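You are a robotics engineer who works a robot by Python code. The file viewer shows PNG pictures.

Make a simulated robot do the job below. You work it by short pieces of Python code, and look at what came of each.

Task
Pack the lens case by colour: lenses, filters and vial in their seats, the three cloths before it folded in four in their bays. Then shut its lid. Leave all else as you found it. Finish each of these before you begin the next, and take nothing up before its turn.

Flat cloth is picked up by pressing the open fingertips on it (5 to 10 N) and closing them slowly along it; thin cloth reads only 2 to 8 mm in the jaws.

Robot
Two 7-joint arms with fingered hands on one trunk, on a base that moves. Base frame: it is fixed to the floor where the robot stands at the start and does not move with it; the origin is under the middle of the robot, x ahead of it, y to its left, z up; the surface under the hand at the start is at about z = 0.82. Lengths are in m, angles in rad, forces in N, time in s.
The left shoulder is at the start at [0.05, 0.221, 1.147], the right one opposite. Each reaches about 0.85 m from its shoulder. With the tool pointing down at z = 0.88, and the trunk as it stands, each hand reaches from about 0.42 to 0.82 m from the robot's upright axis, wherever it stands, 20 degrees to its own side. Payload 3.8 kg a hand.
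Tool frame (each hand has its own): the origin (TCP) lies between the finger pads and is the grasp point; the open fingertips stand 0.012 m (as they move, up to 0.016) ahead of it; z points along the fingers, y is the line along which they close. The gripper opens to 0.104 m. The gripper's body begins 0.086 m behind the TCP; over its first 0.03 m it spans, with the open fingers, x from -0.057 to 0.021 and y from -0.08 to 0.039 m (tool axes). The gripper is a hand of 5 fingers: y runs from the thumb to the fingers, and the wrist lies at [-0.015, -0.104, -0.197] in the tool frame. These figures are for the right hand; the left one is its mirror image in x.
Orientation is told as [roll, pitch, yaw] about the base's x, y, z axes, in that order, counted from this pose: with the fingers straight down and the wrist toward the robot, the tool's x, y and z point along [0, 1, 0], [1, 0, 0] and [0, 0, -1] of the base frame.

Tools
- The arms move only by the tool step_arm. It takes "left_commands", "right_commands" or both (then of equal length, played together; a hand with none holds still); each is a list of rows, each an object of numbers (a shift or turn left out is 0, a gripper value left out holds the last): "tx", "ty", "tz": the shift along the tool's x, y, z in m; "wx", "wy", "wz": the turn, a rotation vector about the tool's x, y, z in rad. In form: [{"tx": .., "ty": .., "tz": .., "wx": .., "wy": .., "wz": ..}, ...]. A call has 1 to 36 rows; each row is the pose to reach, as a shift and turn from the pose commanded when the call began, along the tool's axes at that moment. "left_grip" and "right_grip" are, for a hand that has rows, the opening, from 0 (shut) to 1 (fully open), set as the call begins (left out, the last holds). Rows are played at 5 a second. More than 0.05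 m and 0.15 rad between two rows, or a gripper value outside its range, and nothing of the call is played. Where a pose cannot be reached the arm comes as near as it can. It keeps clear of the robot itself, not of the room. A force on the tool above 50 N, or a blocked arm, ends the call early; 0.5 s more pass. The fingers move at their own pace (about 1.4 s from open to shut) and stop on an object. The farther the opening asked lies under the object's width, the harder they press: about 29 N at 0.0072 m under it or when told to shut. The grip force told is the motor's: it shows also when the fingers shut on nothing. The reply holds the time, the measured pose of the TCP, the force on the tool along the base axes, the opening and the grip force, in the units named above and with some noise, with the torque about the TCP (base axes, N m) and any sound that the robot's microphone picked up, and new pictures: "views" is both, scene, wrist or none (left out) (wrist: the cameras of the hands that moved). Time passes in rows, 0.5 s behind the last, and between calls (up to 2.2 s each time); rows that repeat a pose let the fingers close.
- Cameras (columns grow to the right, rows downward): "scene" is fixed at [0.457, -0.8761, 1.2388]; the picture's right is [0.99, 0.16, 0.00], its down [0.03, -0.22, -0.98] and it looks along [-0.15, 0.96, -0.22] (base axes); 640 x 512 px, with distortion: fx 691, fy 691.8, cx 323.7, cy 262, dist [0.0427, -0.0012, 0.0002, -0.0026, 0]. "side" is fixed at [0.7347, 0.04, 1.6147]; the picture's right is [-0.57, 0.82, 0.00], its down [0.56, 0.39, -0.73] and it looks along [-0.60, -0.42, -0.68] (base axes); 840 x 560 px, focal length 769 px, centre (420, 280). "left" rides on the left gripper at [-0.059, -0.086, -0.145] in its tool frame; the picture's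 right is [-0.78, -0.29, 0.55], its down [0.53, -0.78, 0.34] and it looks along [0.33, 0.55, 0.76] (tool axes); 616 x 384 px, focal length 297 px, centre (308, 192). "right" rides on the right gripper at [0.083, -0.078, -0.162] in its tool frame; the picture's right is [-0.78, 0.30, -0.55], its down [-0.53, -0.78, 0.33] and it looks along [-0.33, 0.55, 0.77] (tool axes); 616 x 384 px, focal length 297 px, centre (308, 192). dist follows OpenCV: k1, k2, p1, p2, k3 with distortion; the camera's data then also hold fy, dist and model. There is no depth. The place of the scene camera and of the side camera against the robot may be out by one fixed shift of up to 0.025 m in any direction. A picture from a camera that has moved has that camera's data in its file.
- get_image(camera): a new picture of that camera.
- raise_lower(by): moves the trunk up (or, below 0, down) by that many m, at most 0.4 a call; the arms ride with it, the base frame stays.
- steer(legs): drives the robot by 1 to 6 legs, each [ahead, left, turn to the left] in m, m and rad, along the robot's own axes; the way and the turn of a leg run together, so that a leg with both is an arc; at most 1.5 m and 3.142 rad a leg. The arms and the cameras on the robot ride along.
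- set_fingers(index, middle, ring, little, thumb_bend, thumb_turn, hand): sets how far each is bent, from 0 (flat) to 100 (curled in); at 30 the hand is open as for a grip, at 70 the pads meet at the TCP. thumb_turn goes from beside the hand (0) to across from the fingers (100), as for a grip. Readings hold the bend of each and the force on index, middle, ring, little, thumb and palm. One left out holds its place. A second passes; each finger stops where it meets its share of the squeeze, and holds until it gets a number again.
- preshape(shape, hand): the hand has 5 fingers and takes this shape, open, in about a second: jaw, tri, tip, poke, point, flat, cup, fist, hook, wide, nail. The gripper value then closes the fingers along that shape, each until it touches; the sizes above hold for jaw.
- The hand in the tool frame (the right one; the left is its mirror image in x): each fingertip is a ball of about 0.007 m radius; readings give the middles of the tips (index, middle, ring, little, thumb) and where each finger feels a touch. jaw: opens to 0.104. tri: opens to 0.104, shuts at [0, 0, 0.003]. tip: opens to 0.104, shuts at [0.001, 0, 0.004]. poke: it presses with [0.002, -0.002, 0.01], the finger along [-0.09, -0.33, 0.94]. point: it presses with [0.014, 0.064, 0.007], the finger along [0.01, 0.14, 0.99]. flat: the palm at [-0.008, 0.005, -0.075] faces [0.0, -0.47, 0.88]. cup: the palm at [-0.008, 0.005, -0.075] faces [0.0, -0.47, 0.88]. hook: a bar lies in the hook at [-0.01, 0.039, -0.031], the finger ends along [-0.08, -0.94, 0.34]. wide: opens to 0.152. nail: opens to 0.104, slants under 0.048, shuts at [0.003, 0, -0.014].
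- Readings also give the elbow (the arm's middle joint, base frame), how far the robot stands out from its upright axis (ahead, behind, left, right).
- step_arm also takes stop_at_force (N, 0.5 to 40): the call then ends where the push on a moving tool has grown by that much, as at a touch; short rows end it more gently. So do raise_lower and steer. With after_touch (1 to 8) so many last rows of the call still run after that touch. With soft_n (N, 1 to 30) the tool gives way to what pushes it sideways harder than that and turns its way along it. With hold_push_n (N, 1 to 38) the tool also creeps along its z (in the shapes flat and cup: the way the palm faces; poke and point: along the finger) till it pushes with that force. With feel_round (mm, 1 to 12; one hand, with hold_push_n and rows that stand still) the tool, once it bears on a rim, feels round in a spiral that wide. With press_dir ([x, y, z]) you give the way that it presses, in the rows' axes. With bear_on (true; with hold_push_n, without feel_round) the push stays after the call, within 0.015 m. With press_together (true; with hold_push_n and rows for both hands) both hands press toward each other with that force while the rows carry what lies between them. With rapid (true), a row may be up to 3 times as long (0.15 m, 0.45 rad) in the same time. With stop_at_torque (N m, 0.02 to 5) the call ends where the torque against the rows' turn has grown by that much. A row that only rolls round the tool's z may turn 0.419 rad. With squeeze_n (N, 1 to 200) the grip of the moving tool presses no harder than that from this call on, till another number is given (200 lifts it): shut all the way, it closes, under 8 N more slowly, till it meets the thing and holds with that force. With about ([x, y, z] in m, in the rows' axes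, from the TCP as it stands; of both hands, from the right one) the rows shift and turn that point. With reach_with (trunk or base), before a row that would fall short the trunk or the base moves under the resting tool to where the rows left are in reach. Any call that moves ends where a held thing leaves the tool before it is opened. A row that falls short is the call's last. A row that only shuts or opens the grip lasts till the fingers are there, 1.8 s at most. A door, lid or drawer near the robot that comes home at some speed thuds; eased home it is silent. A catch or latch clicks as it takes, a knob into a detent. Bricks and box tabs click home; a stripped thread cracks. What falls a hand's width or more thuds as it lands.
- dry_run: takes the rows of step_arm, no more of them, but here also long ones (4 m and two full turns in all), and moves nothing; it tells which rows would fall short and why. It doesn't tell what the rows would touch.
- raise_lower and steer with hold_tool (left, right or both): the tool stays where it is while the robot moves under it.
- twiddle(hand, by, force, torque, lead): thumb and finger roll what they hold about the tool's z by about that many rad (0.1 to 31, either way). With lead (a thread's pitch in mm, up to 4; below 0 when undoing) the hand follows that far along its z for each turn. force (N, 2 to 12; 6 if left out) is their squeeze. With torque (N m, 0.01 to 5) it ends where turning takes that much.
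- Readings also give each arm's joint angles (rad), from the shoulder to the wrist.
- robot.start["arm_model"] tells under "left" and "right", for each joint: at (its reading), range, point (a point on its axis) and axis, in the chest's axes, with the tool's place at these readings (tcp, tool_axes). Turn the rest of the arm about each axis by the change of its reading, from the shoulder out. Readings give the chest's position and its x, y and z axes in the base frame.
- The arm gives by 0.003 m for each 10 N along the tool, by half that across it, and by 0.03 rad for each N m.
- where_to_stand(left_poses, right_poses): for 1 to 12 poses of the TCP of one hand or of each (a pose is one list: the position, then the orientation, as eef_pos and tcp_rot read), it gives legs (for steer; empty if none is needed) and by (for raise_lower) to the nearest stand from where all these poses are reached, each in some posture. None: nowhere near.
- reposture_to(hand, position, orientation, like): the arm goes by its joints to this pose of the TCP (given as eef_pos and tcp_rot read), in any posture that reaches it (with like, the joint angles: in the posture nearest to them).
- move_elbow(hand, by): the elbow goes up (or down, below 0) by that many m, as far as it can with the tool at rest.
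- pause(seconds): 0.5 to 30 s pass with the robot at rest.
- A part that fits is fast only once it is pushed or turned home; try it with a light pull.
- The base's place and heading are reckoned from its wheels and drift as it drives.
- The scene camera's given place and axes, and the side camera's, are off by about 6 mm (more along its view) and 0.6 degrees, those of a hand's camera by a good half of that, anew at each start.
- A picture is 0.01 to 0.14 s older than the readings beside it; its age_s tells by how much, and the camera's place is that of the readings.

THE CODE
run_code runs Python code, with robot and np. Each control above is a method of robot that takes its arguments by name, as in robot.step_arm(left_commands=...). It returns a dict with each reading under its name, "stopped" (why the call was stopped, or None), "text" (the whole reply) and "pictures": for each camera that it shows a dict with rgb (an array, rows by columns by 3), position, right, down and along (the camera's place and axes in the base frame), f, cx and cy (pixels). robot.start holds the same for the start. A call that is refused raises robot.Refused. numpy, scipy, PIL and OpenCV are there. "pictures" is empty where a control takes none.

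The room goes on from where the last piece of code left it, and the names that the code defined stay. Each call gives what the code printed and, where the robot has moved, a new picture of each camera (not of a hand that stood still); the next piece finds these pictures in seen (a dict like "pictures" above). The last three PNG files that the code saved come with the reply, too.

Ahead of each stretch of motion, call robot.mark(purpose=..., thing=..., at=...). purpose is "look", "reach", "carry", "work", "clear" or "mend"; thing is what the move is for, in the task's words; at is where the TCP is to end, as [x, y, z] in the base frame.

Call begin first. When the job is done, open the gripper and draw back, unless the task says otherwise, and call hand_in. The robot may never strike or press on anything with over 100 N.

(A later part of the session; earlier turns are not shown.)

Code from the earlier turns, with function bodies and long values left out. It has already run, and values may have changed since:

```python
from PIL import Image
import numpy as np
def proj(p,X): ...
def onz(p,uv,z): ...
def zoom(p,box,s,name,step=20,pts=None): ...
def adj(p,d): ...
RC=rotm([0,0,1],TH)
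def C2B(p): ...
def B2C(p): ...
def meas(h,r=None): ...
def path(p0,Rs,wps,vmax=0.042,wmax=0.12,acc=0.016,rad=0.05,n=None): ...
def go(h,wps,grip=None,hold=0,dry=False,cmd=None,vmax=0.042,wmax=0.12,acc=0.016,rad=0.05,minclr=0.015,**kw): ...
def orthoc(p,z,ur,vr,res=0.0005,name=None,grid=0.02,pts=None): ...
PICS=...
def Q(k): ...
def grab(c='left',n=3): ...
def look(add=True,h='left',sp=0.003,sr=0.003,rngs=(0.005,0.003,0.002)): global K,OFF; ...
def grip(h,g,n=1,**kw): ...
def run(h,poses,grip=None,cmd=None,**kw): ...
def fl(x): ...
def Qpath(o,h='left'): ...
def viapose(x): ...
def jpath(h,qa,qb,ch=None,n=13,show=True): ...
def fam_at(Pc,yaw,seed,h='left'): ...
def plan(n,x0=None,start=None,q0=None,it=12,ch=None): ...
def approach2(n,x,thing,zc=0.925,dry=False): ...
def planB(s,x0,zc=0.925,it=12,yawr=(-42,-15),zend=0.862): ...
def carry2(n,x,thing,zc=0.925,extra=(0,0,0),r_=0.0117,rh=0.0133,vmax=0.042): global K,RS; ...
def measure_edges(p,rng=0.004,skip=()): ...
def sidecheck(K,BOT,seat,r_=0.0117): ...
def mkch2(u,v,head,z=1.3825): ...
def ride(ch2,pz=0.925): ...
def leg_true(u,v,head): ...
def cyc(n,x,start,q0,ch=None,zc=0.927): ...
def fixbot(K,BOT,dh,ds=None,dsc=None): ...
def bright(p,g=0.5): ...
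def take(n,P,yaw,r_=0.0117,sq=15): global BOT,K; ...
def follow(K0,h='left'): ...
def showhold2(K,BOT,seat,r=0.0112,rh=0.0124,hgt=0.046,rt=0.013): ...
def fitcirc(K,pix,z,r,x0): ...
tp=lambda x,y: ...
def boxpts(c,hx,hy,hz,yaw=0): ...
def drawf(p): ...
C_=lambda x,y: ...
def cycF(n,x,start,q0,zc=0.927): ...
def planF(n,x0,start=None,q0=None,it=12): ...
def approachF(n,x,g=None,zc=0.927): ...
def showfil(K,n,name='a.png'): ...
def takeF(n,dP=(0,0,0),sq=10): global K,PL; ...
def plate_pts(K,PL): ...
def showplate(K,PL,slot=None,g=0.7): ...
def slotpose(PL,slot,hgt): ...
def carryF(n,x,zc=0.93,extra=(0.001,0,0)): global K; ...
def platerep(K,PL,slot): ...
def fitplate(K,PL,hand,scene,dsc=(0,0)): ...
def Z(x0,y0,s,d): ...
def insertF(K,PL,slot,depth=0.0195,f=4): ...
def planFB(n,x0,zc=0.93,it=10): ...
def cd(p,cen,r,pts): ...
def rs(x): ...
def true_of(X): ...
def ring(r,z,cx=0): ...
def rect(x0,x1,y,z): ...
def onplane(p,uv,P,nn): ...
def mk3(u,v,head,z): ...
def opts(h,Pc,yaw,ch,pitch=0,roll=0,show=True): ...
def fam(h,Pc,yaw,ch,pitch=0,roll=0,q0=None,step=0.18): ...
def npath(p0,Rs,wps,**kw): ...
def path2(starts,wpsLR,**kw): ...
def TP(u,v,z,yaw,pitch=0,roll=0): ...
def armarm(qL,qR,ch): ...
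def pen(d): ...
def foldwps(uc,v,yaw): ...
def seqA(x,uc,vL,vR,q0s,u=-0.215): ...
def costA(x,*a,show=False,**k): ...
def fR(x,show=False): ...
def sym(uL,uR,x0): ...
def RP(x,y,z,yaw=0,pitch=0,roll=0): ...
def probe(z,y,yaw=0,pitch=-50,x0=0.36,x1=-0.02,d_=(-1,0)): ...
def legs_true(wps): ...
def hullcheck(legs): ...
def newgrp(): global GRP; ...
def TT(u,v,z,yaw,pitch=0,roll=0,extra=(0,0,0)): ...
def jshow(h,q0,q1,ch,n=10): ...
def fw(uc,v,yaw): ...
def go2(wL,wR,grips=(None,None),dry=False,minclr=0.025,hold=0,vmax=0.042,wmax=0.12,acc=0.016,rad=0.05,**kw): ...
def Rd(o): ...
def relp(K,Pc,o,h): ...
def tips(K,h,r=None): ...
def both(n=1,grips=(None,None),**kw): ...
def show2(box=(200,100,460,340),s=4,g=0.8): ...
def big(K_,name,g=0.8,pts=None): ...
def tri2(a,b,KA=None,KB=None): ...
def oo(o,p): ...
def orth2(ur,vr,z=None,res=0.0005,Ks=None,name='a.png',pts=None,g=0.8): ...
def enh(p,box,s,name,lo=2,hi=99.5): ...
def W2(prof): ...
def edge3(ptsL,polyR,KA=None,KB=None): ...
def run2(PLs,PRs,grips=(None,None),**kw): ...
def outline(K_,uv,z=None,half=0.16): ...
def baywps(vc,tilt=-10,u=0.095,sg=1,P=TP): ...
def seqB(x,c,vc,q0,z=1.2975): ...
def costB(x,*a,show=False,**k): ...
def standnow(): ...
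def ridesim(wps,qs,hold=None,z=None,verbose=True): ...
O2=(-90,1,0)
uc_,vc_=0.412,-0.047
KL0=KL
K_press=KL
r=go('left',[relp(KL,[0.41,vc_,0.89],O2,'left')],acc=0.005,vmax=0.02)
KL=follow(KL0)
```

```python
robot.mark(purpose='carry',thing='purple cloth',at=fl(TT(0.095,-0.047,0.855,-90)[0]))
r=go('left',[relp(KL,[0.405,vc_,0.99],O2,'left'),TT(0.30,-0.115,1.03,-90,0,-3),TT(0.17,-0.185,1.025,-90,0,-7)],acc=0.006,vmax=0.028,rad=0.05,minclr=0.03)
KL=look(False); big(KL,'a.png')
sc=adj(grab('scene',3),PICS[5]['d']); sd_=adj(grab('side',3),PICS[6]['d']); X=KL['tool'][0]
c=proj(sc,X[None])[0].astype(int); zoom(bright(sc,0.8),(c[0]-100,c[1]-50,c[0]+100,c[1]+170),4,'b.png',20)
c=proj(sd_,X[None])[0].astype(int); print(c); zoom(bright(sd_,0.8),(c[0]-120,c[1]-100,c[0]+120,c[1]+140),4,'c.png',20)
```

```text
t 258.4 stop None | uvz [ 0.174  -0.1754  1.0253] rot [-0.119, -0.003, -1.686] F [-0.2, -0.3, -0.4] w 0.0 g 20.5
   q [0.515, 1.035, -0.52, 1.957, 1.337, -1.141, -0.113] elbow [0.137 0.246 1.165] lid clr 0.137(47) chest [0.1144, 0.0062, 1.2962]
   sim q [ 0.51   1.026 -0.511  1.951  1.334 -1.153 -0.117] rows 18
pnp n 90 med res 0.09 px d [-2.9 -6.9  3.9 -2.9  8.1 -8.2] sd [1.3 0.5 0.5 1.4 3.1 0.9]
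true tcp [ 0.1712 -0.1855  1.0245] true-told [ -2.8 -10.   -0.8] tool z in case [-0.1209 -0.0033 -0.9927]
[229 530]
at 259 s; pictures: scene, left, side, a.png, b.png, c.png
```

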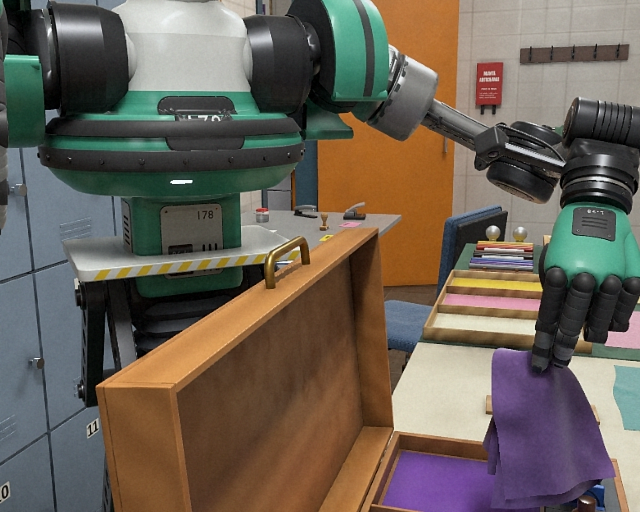

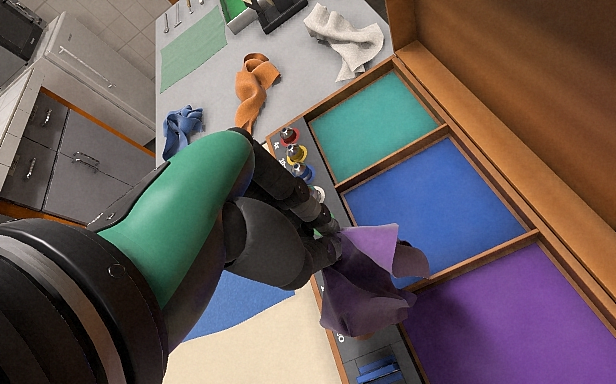

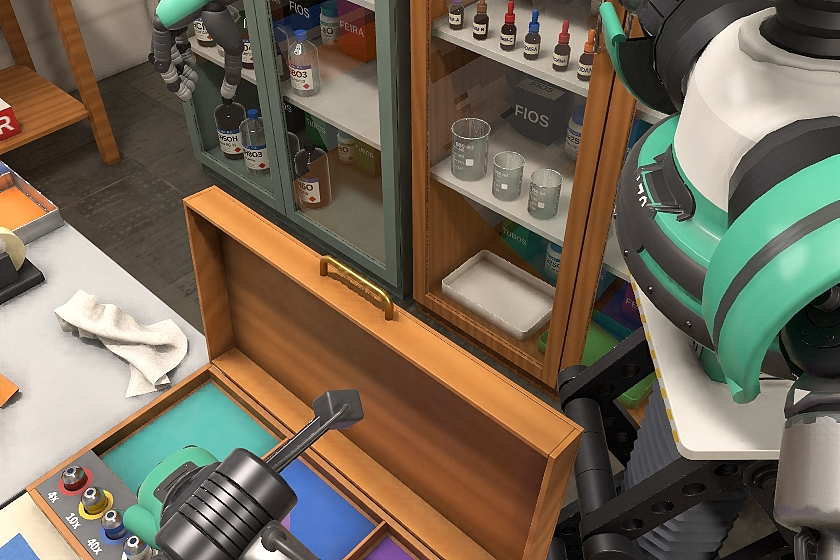

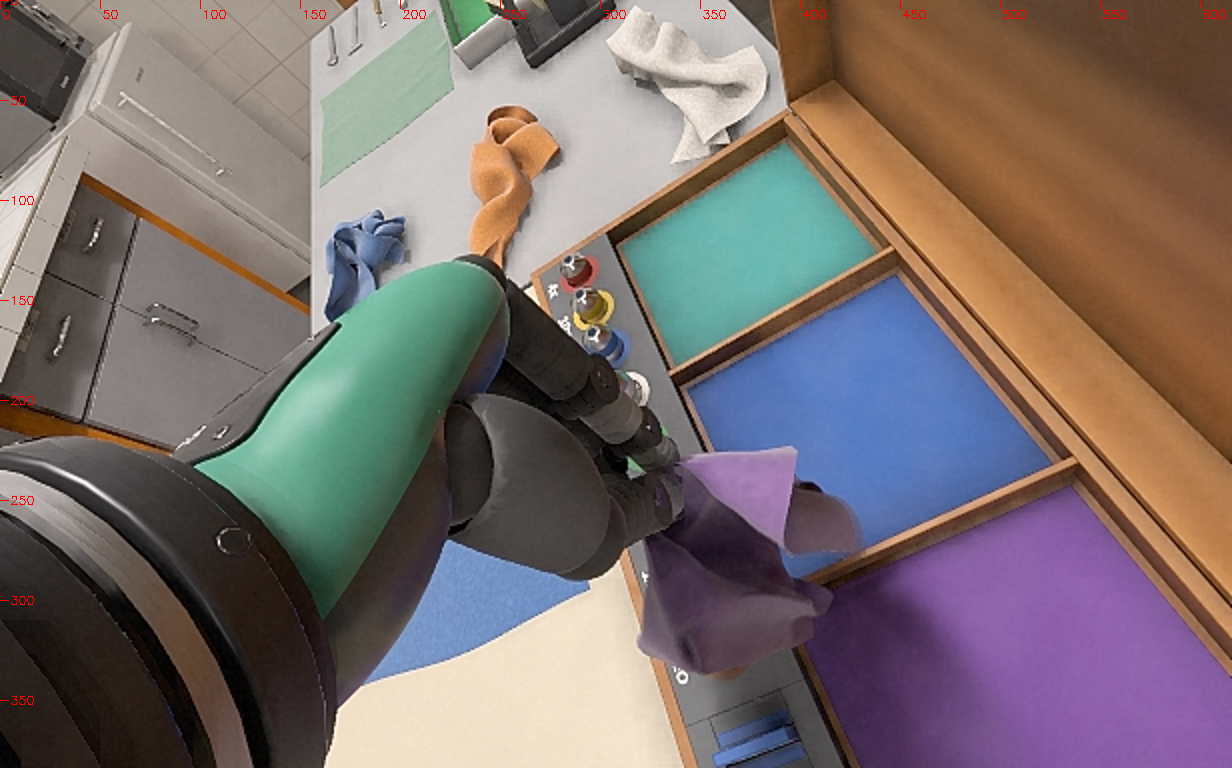

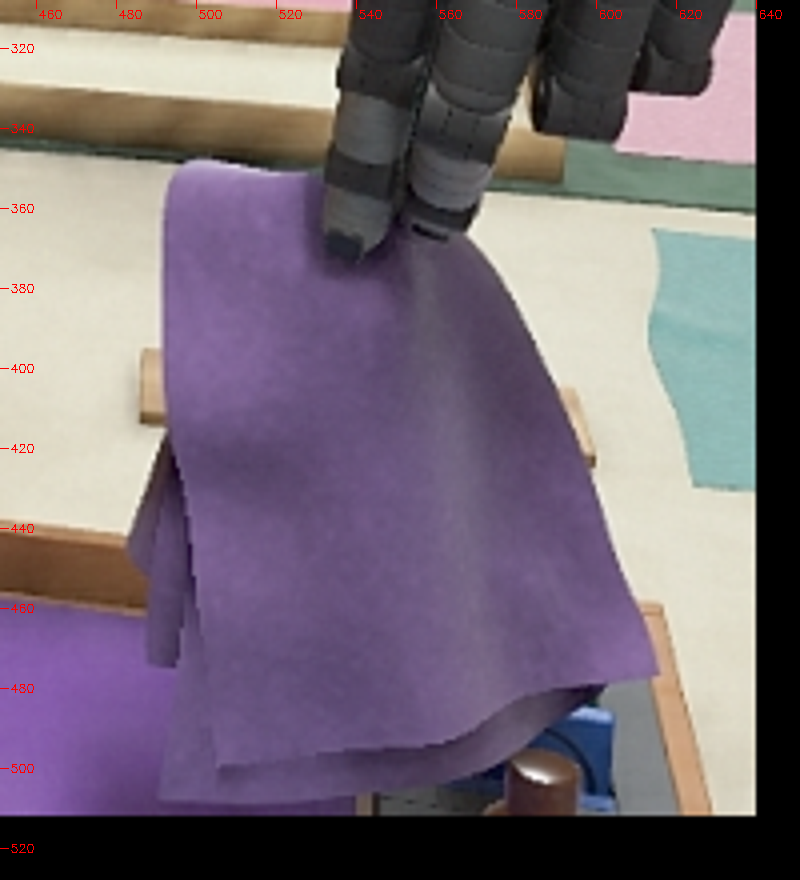

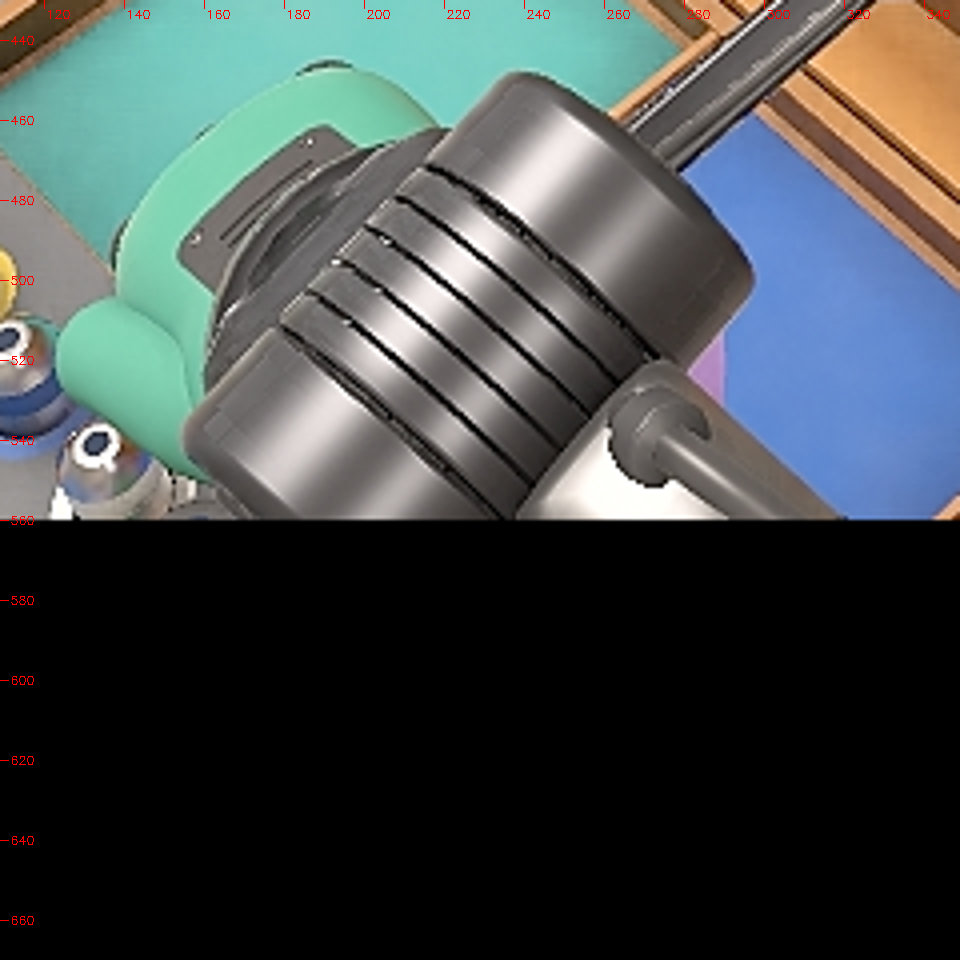

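```python
def onv(p,uv,v): return B2C(onplane(p,uv,C2B([0,v,0]),RC[:,1]))
for v_ in (-0.19,-0.21): print(v_,[np.round(onv(sc,uv,v_),3).tolist() for uv in [(491,508),(505,500),(615,477),(492,350),(548,368)]])
print('corner',tri2((428,273),(491,508),KL,dict(p=sc,d=np.zeros(6))),tri2((416,299),(489,474),KL,dict(p=sc,d=np.zeros(6))),tri2((397,224),(494,349),KL,dict(p=sc,d=np.zeros(6))))
ub=0.087
def RL(u,v,z,pitch=0,roll=-13,yaw=-90): return relp(KL,[u,v,z],(yaw,pitch,roll),'left')
w1=[RL(0.115,-0.07,1.015,0,-11),RL(ub,0.025,0.998)]
w2=[RL(ub,-0.015,0.968),RL(ub,-0.06,0.943),RL(ub,-0.105,0.905),RL(ub,-0.141,0.857)]
o=go('left',w1+w2,dry=True,acc=0.005,vmax=0.02,rad=0.02); print({k:round(float(v),2) for k,v in Qpath(o).items()})
for k in o[::2]: print('%.3f(%d)'%k[:2],np.round(k[3],2))
```

```text
-0.19 [[0.126, -0.19, 0.877], [0.139, -0.19, 0.887], [0.229, -0.19, 0.924], [0.122, -0.19, 1.029], [0.169, -0.19, 1.017]]
-0.21 [[0.127, -0.21, 0.889], [0.139, -0.21, 0.898], [0.226, -0.21, 0.935], [0.122, -0.21, 1.036], [0.168, -0.21, 1.024]]
corner (array([ 0.1236, -0.1715,  0.8655]), 4.4) (array([ 0.1319, -0.1502,  0.8897]), 20.2) (array([ 0.1213, -0.1695,  1.0228]), 2.0)
sim: n 26 min clr 0.030 (sph 47) row 25 max err 0.0000 q end [ 0.07  0.98 -0.56  1.95  1.17 -0.79 -0.19] elbow end [0.085 0.288 1.121]
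every row is in reach
{'clr': 0.66, 'q6': 0.63, 'lim': 2.04, 'elb': 5.99, 'dq': 1.57, 'err': 1.49}
0.136(47) [ 0.51  1.04 -0.52  1.96  1.34 -1.14 -0.11]
0.130(47) [ 0.43  1.12 -0.47  2.03  1.39 -1.09 -0.1 ]
0.119(47) [ 0.25  1.3  -0.39  2.14  1.48 -0.96 -0.1 ]
0.107(47) [ 0.03  1.62 -0.31  2.24  1.69 -0.68 -0.15]
0.102(47) [ 0.11  1.89 -0.54  2.32  1.98 -0.43 -0.37]
0.107(43) [ 0.3   1.98 -0.82  2.38  2.18 -0.38 -0.62]
0.095(43) [ 0.47  2.06 -1.08  2.42  2.32 -0.38 -0.86]
0.090(43) [ 0.26  1.94 -0.92  2.38  2.15 -0.3  -0.69]
0.062(47) [-0.03  1.81 -0.61  2.31  1.82 -0.3  -0.35]
0.039(47) [-0.16  1.52 -0.4   2.23  1.48 -0.52 -0.13]
0.033(47) [-0.06  1.23 -0.43  2.13  1.3  -0.72 -0.13]
0.031(47) [ 0.03  1.07 -0.52  2.03  1.21 -0.78 -0.16]
0.030(47) [ 0.07  0.99 -0.56  1.96  1.18 -0.79 -0.18]
at 259 s; pictures: scene, side
```

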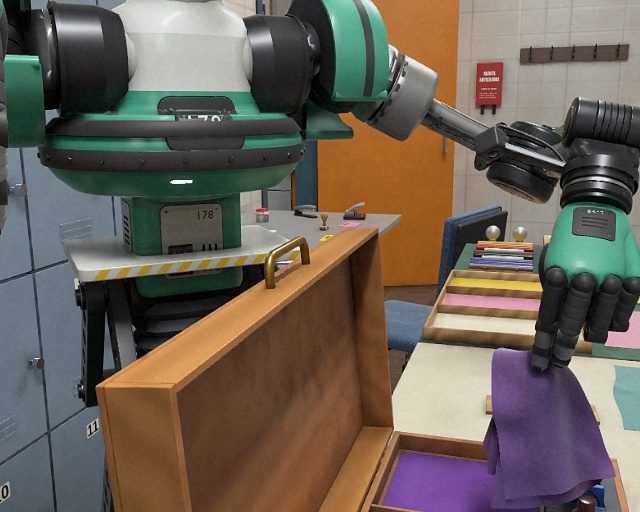

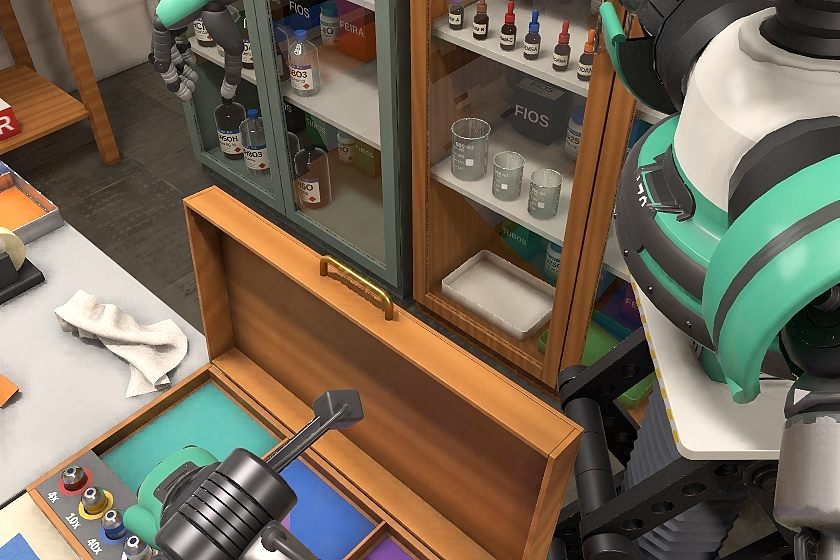

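```python
w1=[RL(0.115,-0.08,1.018,-4,-11),RL(ub,0.012,1.003,-10)]
w2=[RL(ub,-0.025,0.972,-10),RL(ub,-0.068,0.945,-10),RL(ub,-0.11,0.905,-10),RL(ub,-0.141,0.858,-10)]
o=go('left',w1+w2,dry=True,acc=0.005,vmax=0.02,rad=0.02); print({k:round(float(v),2) for k,v in Qpath(o).items()})
r=go('left',w1,acc=0.007,vmax=0.028,rad=0.04,minclr=0.025)
KL=look(False); sc=adj(grab('scene',2),PICS[5]['d']); c=proj(sc,KL['tool'][0][None])[0].astype(int); zoom(bright(sc,0.8),(c[0]-100,c[1]-50,c[0]+100,c[1]+170),4,'b.png',20); big(KL,'a.png')
```

```text
sim: n 25 min clr 0.032 (sph 47) row 24 max err 0.0000 q end [ 0.17  0.88 -0.58  1.92  1.06 -1.06 -0.08] elbow end [0.084 0.26  1.102]
every row is in reach
{'clr': 0.7, 'q6': 1.06, 'lim': 2.23, 'elb': 5.88, 'dq': 1.19, 'err': 1.49}
t 261.9 stop None | uvz [0.086  0.0197 1.0038] rot [-0.223, 0.175, -1.679] F [-0.4, -0.5, -0.2] w 0.0 g 19.9
   q [0.264, 2.049, -0.777, 2.431, 2.019, -0.483, -0.4] elbow [0.081 0.342 1.413] lid clr 0.092(43) chest [0.1145, 0.0065, 1.2962]
   sim q [ 0.244  2.059 -0.763  2.431  2.036 -0.475 -0.411] rows 12
pnp n 78 med res 0.11 px d [ 3.  -7.2  4.1 -4.2  5.8  0.4] sd [1.5 0.4 0.5 1.1 3.8 0.7]
true tcp [0.0893 0.0116 1.0032] true-told [ 3.3 -8.1 -0.6] tool z in case [-0.2247  0.1646 -0.9604]
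at 262 s; pictures: scene, left, side, b.png, a.png
```

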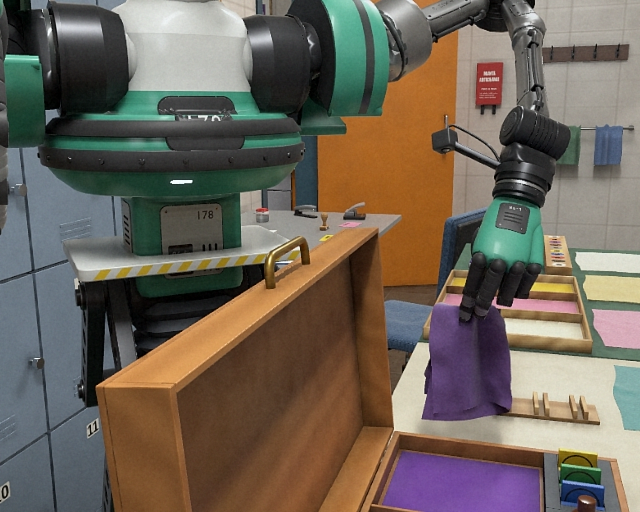

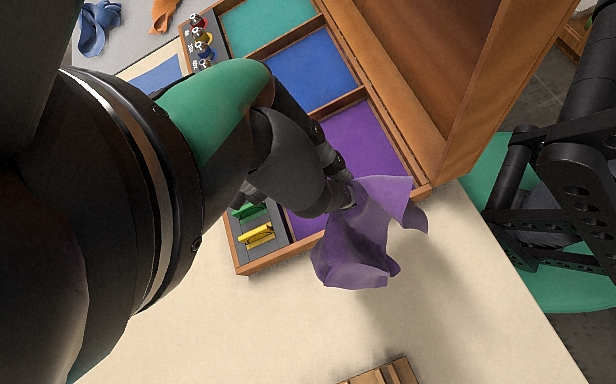

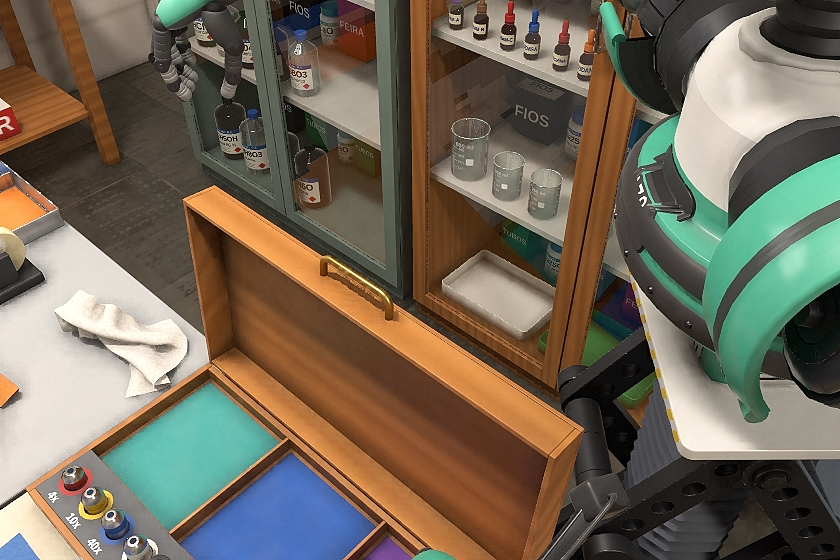

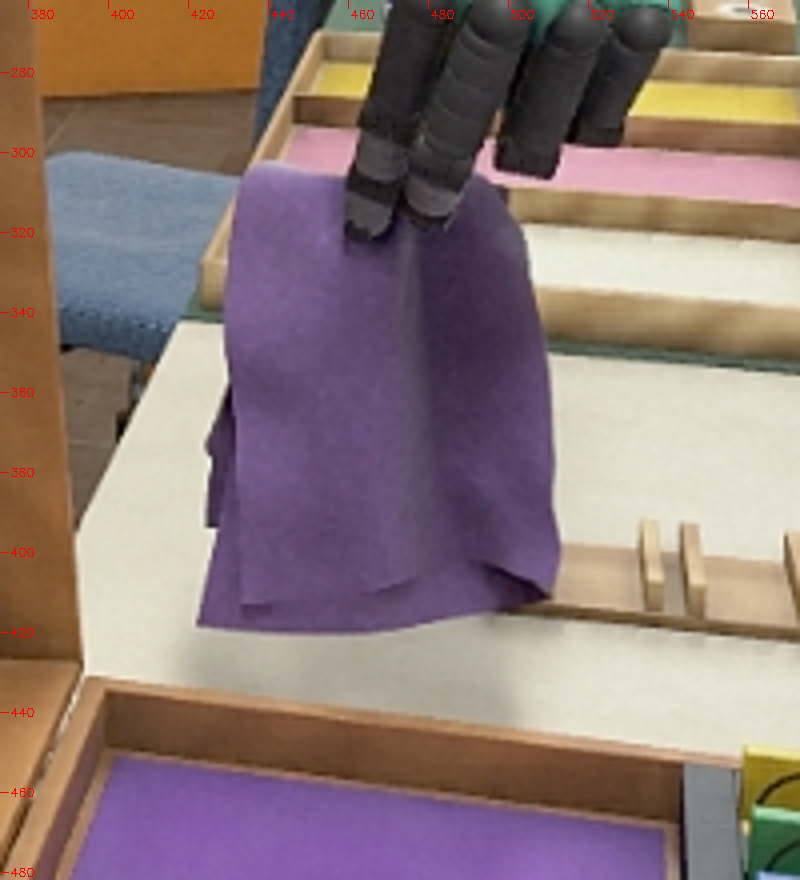

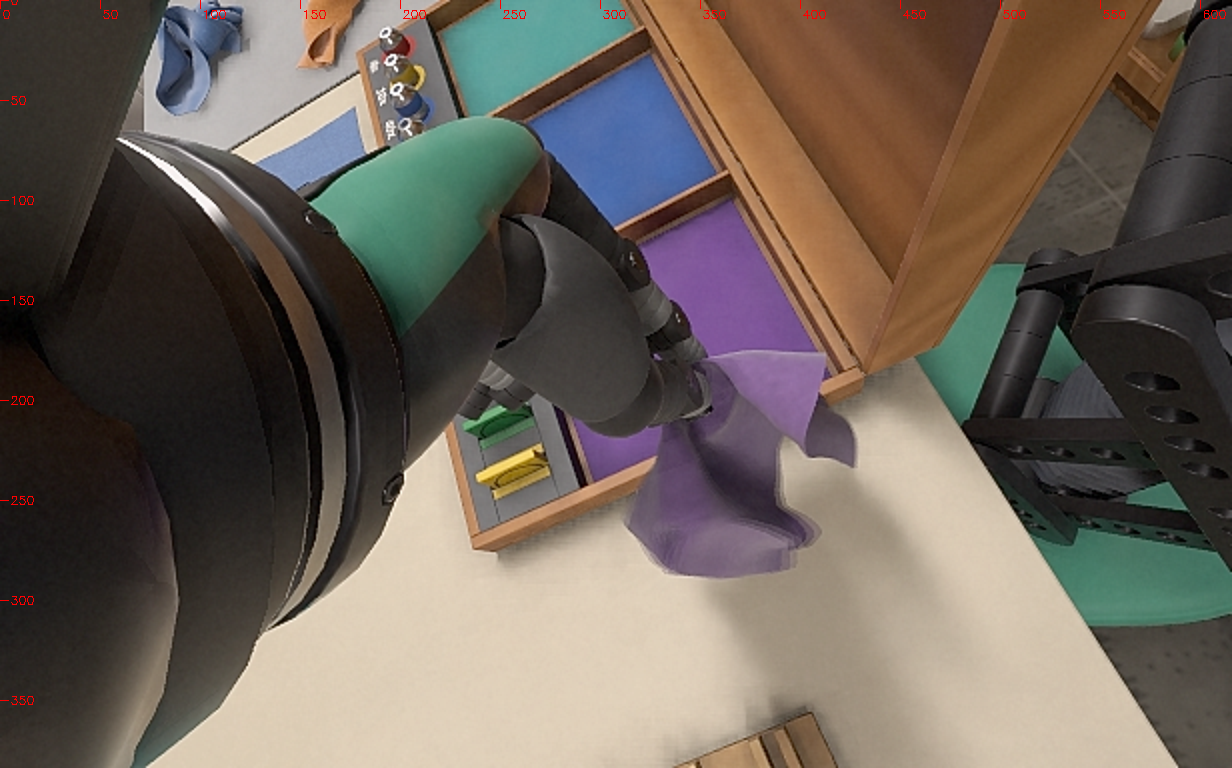

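```python
ub=0.09
w2=[RL(ub,-0.025,0.972,-10),RL(ub,-0.068,0.945,-10),RL(ub,-0.11,0.905,-10),RL(ub,-0.141,0.858,-10)]
r=go('left',w2,acc=0.004,vmax=0.017,rad=0.02,minclr=0.022)
KL=look(False); sc=adj(grab('scene',3),PICS[5]['d']); zoom(bright(sc,0.8),(360,380,600,512),4,'b.png',20); big(KL,'a.png')
```

```text
t 268.8 stop None | uvz [ 0.0897 -0.1331  0.8578] rot [-0.225, 0.18, -1.681] F [-0.2, -0.6, 0.0] w 0.0 g 20.1
   q [0.229, 0.92, -0.653, 1.909, 1.093, -1.023, -0.061] elbow [0.094 0.259 1.113] lid clr 0.032(47) chest [0.1144, 0.0062, 1.2962]
   sim q [ 0.193  0.891 -0.602  1.911  1.076 -1.053 -0.084] rows 17
pnp n 66 med res 0.08 px d [-2.1 -7.9  4.  -0.2  4.5 -8.8] sd [0.7 0.3 0.4 0.9 2.9 0.7]
true tcp [ 0.0879 -0.1423  0.8568] true-told [-1.8 -9.2 -1. ] tool z in case [-0.2241  0.1758 -0.9586]
at 269 s; pictures: scene, left, side, b.png, a.png
```

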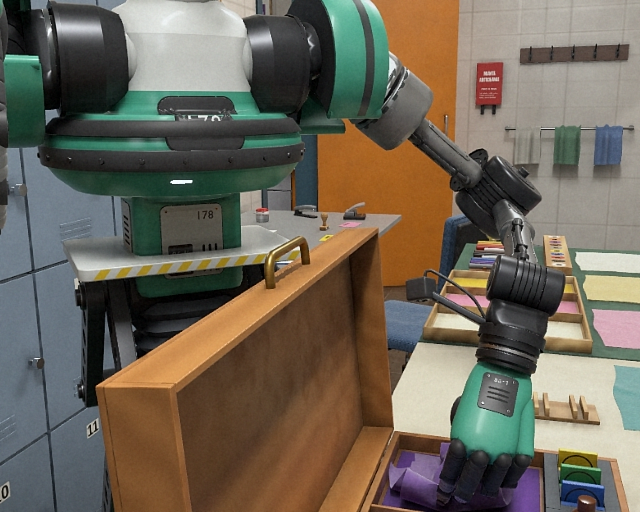

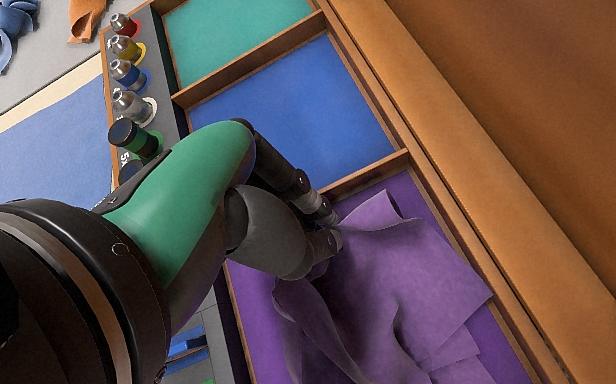

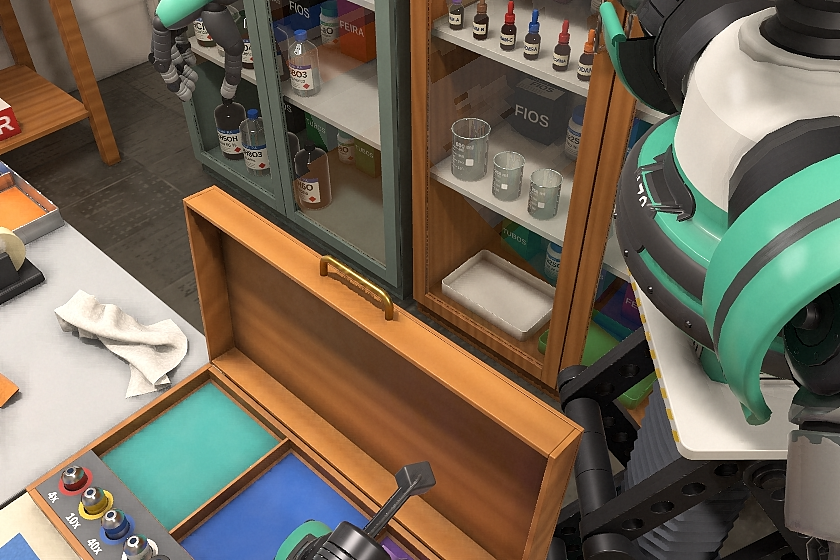

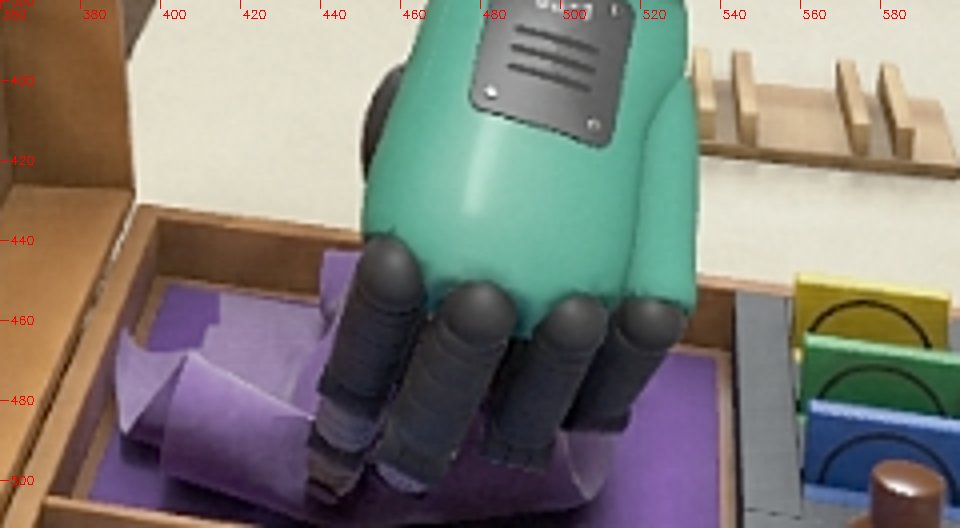

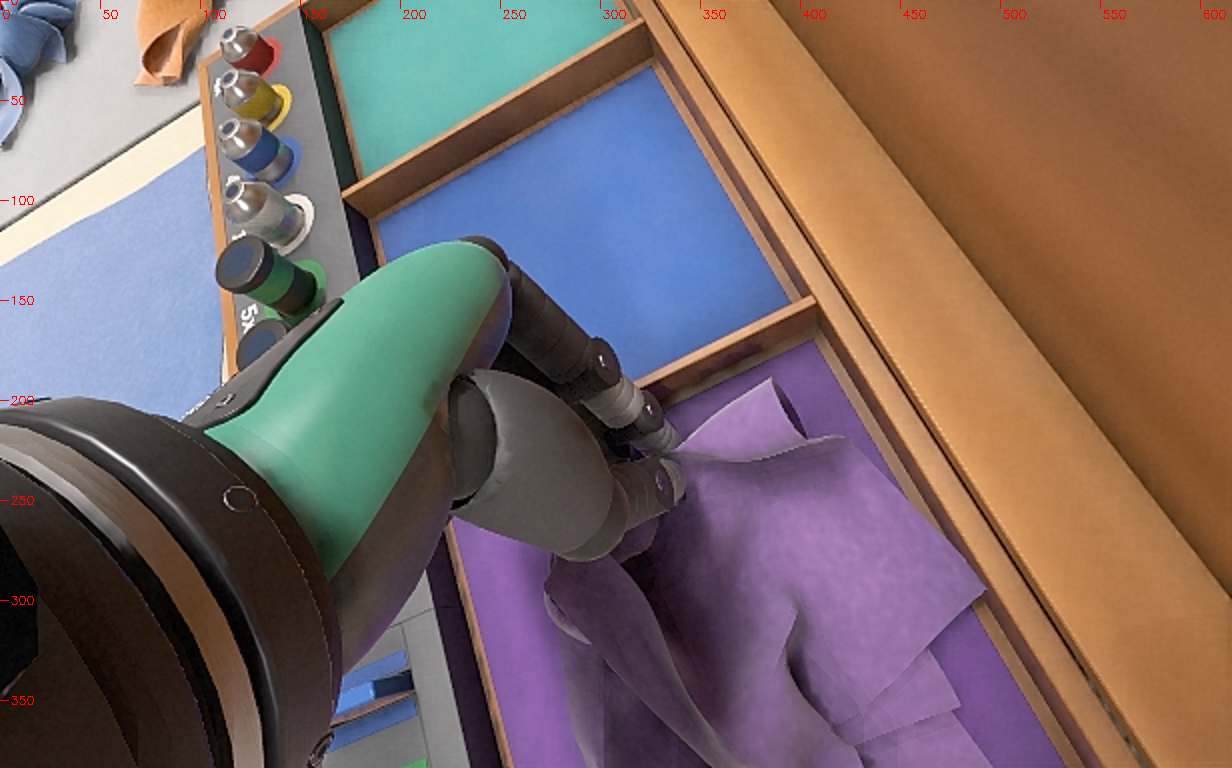

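```python
KS=dict(p=sc,d=np.zeros(6))
def encr(im,lo=1,hi=99.7):
    im=im.astype(float); a,b=np.percentile(im[im.sum(-1)>0],[lo,hi]); return (np.clip((im-a)/(b-a),0,1)**0.8*255).astype(np.uint8)
ims=[orthoc(bright(Q(k),0.7),0.836,(-0.01,0.2),(-0.19,0.02),0.0003,None,0.02) for k in (KL,KS)]; Image.fromarray(np.hstack(ims)).save('a.png')
for a,b in [((492,296),(389,463)),((385,189),(407,468)),((479,353),(411,461))]: print(tri2(a,b,KL,KS))
```

```text
(array([ 0.0079, -0.0677,  0.8398]), 2.7)
(array([ 0.0388, -0.1413,  0.8777]), 2.1)
(array([ 0.0291, -0.0425,  0.8326]), 2.5)
at 269 s; pictures: a.png
```

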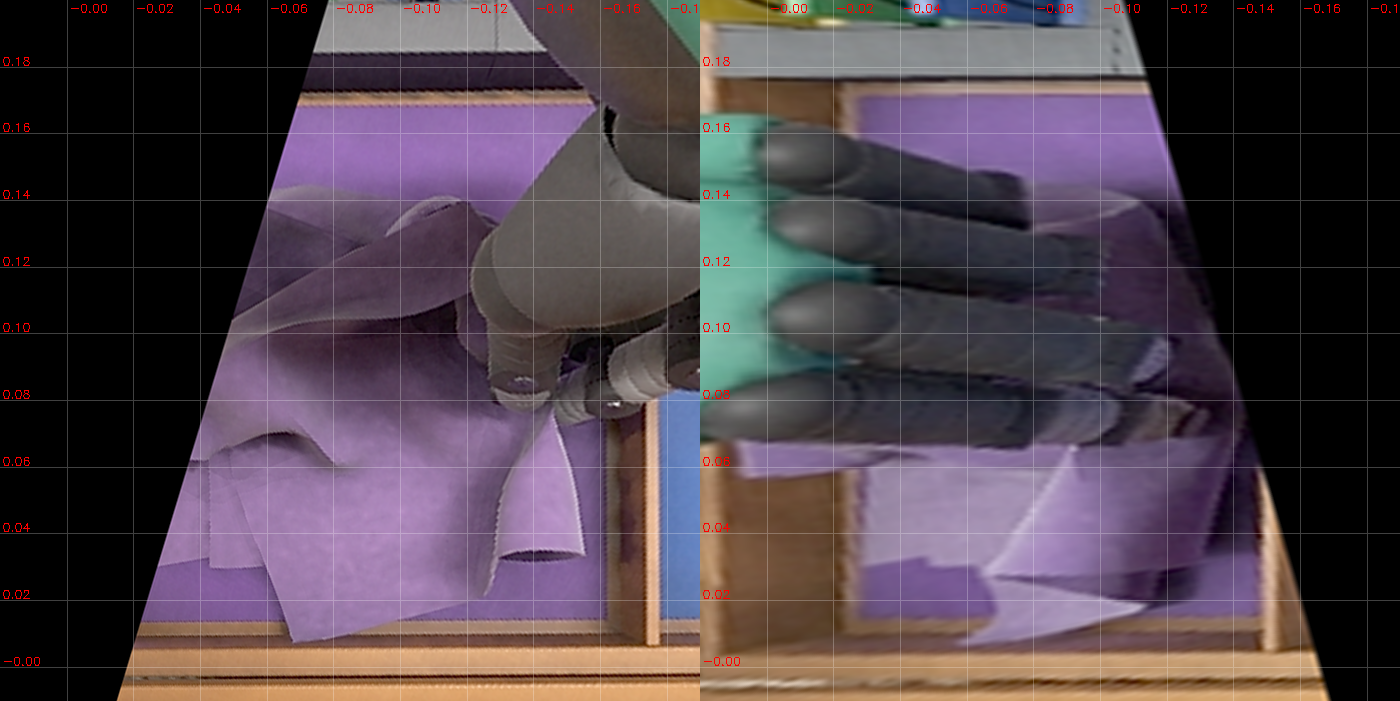

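```python
robot.mark(purpose='clear',thing='purple cloth',at=fl(RL(0.15,-0.07,0.945,0,-8)[0]))
ps=[RL(0.088,-0.141,0.8575,-10),RL(0.088,-0.139,0.860,-10),RL(0.088,-0.138,0.868,-10)]; ps+=path(*ps[-1],[RL(0.092,-0.135,0.91,-8),RL(0.15,-0.07,0.95,0,-8)],acc=0.016,vmax=0.03,rad=0.04)
r=run('left',ps,grip=0.3)
def bayview(vc=-0.089,z=0.836,second='scene'):
    global KL,KS
    KL=look(False); KS=dict(p=adj(grab(second,3),PICS[5 if second=='scene' else 6]['d']),d=np.zeros(6))
    ims=[orthoc(bright(Q(k),0.7),z,(-0.01,0.2),(vc-0.105,vc+0.105),0.0003,None,0.02) for k in (KL,KS)]; Image.fromarray(np.hstack(ims)).save('a.png')
    for k,nm in((KL,'b.png'),(KS,'c.png')):
        U=proj(Q(k),C2B(np.array([[u,v,z_] for u in(0.0,0.18) for v in(vc-0.085,vc+0.085) for z_ in (0.83,0.87)]))); a=np.maximum(U.min(0),0).astype(int); b=np.minimum(U.max(0),np.asarray(k['p']['rgb']).shape[1::-1]).astype(int)
        zoom(bright(Q(k),0.7),(a[0],a[1],b[0],b[1]),int(max(2,min(1100/(b[0]-a[0]),1000/(b[1]-a[1])))),nm,20)
bayview()
```

```text
t 271.4 stop None | uvz [ 0.1501 -0.0601  0.9517] rot [-0.136, 0.002, -1.676] F [-0.3, -0.2, 0.1] w 0.0308 g 0.1
   q [-0.164, 1.62, -0.323, 2.143, 1.672, -0.506, -0.311] elbow [0.123 0.331 1.295] lid clr 0.087(47) chest [0.1144, 0.0059, 1.2962]
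pnp n 63 med res 0.08 px d [ 0.6 -6.5  3.1 -3.   6.2 -0.2] sd [0.9 0.3 0.4 1.  2.6 0.7]
true tcp [ 0.1513 -0.0683  0.9502] true-told [ 1.2 -8.3 -1.5] tool z in case [-1.360e-01 -7.000e-04 -9.907e-01]
at 271 s; pictures: scene, left, side, a.png, b.png, c.png
```

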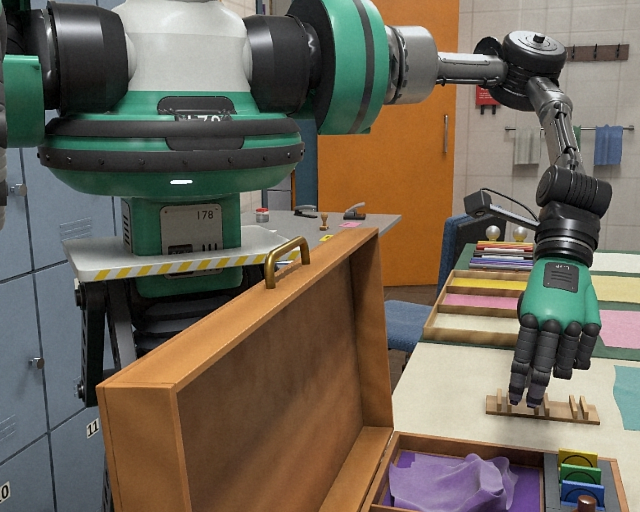

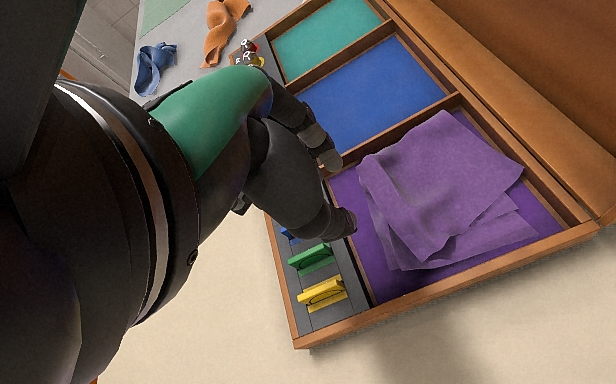

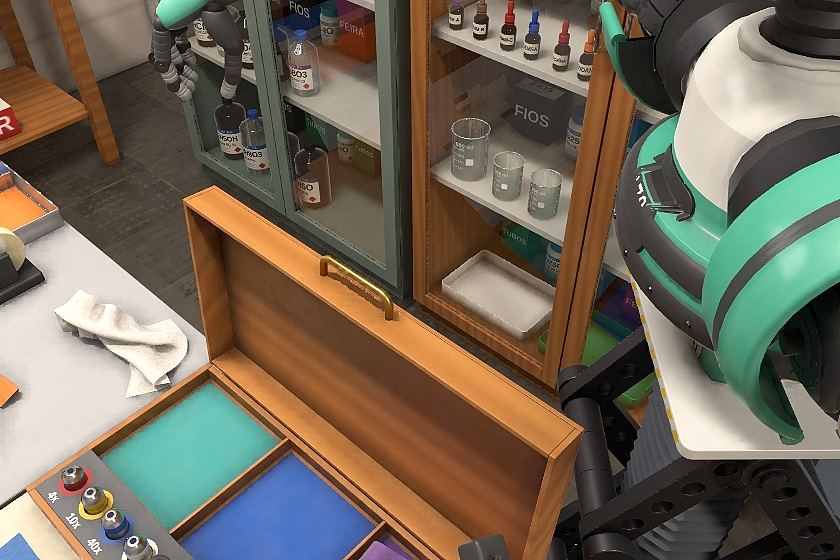

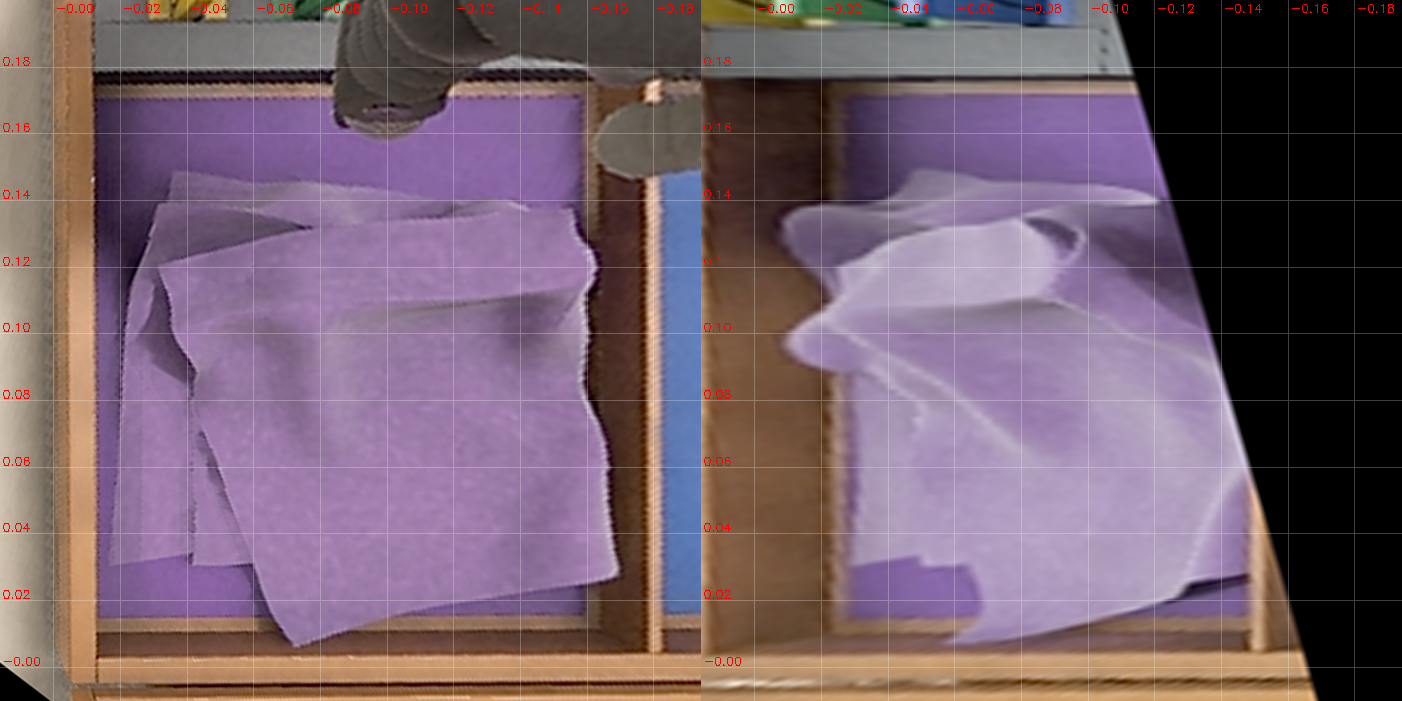

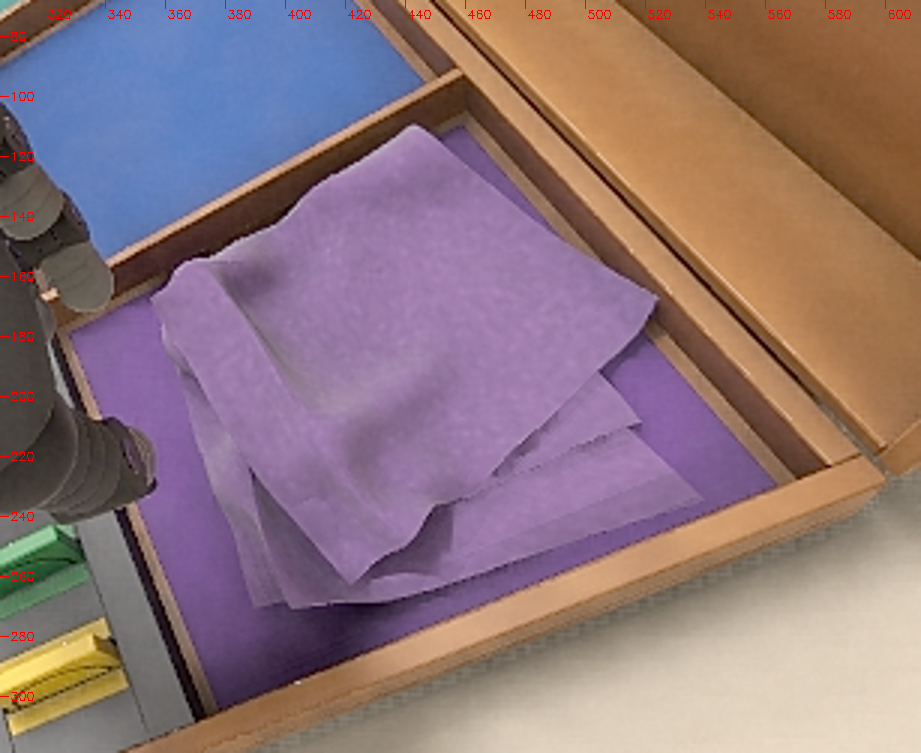

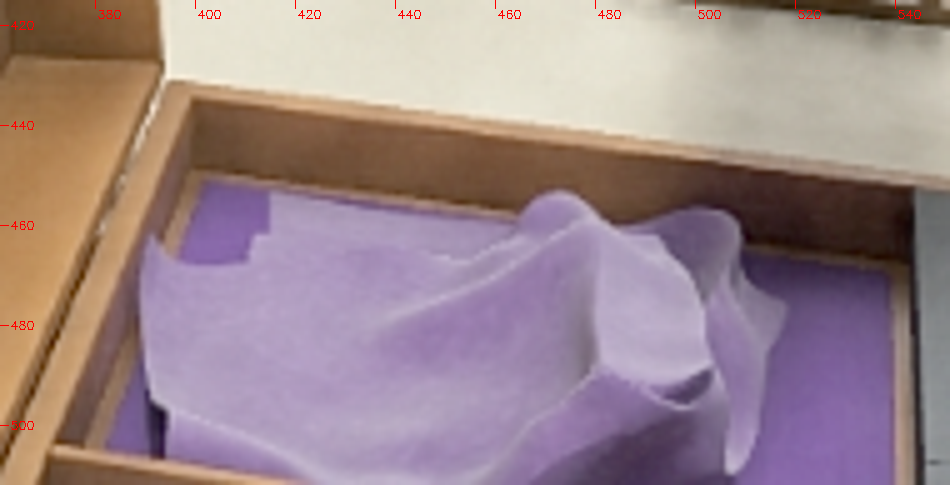

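```python
pl_=grab('left',8); ps_=grab('scene',8)
enh(pl_,(360,190,540,290),7,'a.png'); enh(ps_,(400,440,530,512),10,'b.png')
def epi(a,zs=np.arange(0.83,0.871,0.01)): print(a,[(round(z,2),np.round(proj(Q(KS),onz(Q(KL),a,z)[None])[0],1).tolist(),np.round(B2C(onz(Q(KL),a,z))[:2],3).tolist()) for z in zs])
for a in [(450,236),(423,262),(438,252),(397,270),(390,270),(470,225),(356,166)]: epi(a)
```

```text
(450, 236) [(np.float64(0.83), [462.4, 471.4], [0.088, -0.045]), (np.float64(0.84), [463.9, 462.2], [0.089, -0.042]), (np.float64(0.85), [465.3, 453.1], [0.09, -0.039]), (np.float64(0.86), [466.8, 444.0], [0.091, -0.036]), (np.float64(0.87), [468.2, 434.9], [0.092, -0.033])]
(423, 262) [(np.float64(0.83), [491.2, 470.3], [0.119, -0.033]), (np.float64(0.84), [491.6, 461.2], [0.119, -0.031]), (np.float64(0.85), [492.0, 452.1], [0.119, -0.028]), (np.float64(0.86), [492.4, 443.1], [0.119, -0.026]), (np.float64(0.87), [492.8, 434.0], [0.119, -0.023])]
(438, 252) [(np.float64(0.83), [477.1, 469.6], [0.104, -0.036]), (np.float64(0.84), [478.0, 460.6], [0.104, -0.033]), (np.float64(0.85), [479.0, 451.5], [0.105, -0.031]), (np.float64(0.86), [479.9, 442.5], [0.105, -0.028]), (np.float64(0.87), [480.8, 433.5], [0.106, -0.026])]
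(397, 270) [(np.float64(0.83), [512.8, 474.3], [0.143, -0.036]), (np.float64(0.84), [512.5, 465.0], [0.142, -0.033]), (np.float64(0.85), [512.1, 455.7], [0.141, -0.03]), (np.float64(0.86), [511.7, 446.4], [0.141, -0.028]), (np.float64(0.87), [511.4, 437.1], [0.14, -0.025])]
(390, 270) [(np.float64(0.83), [518.2, 476.2], [0.149, -0.038]), (np.float64(0.84), [517.6, 466.7], [0.148, -0.035]), (np.float64(0.85), [517.0, 457.3], [0.147, -0.033]), (np.float64(0.86), [516.5, 447.9], [0.146, -0.03]), (np.float64(0.87), [515.9, 438.5], [0.145, -0.027])]
(470, 225) [(np.float64(0.83), [445.3, 469.8], [0.069, -0.047]), (np.float64(0.84), [447.4, 460.8], [0.07, -0.044]), (np.float64(0.85), [449.4, 451.7], [0.072, -0.041]), (np.float64(0.86), [451.4, 442.7], [0.074, -0.038]), (np.float64(0.87), [453.5, 433.7], [0.075, -0.035])]
(356, 166) [(np.float64(0.83), [501.4, 537.3], [0.136, -0.161]), (np.float64(0.84), [501.4, 523.7], [0.136, -0.154]), (np.float64(0.85), [501.4, 510.4], [0.135, -0.147]), (np.float64(0.86), [501.5, 497.2], [0.134, -0.14]), (np.float64(0.87), [501.5, 484.2], [0.134, -0.133])]
at 271 s; pictures: a.png, b.png
```

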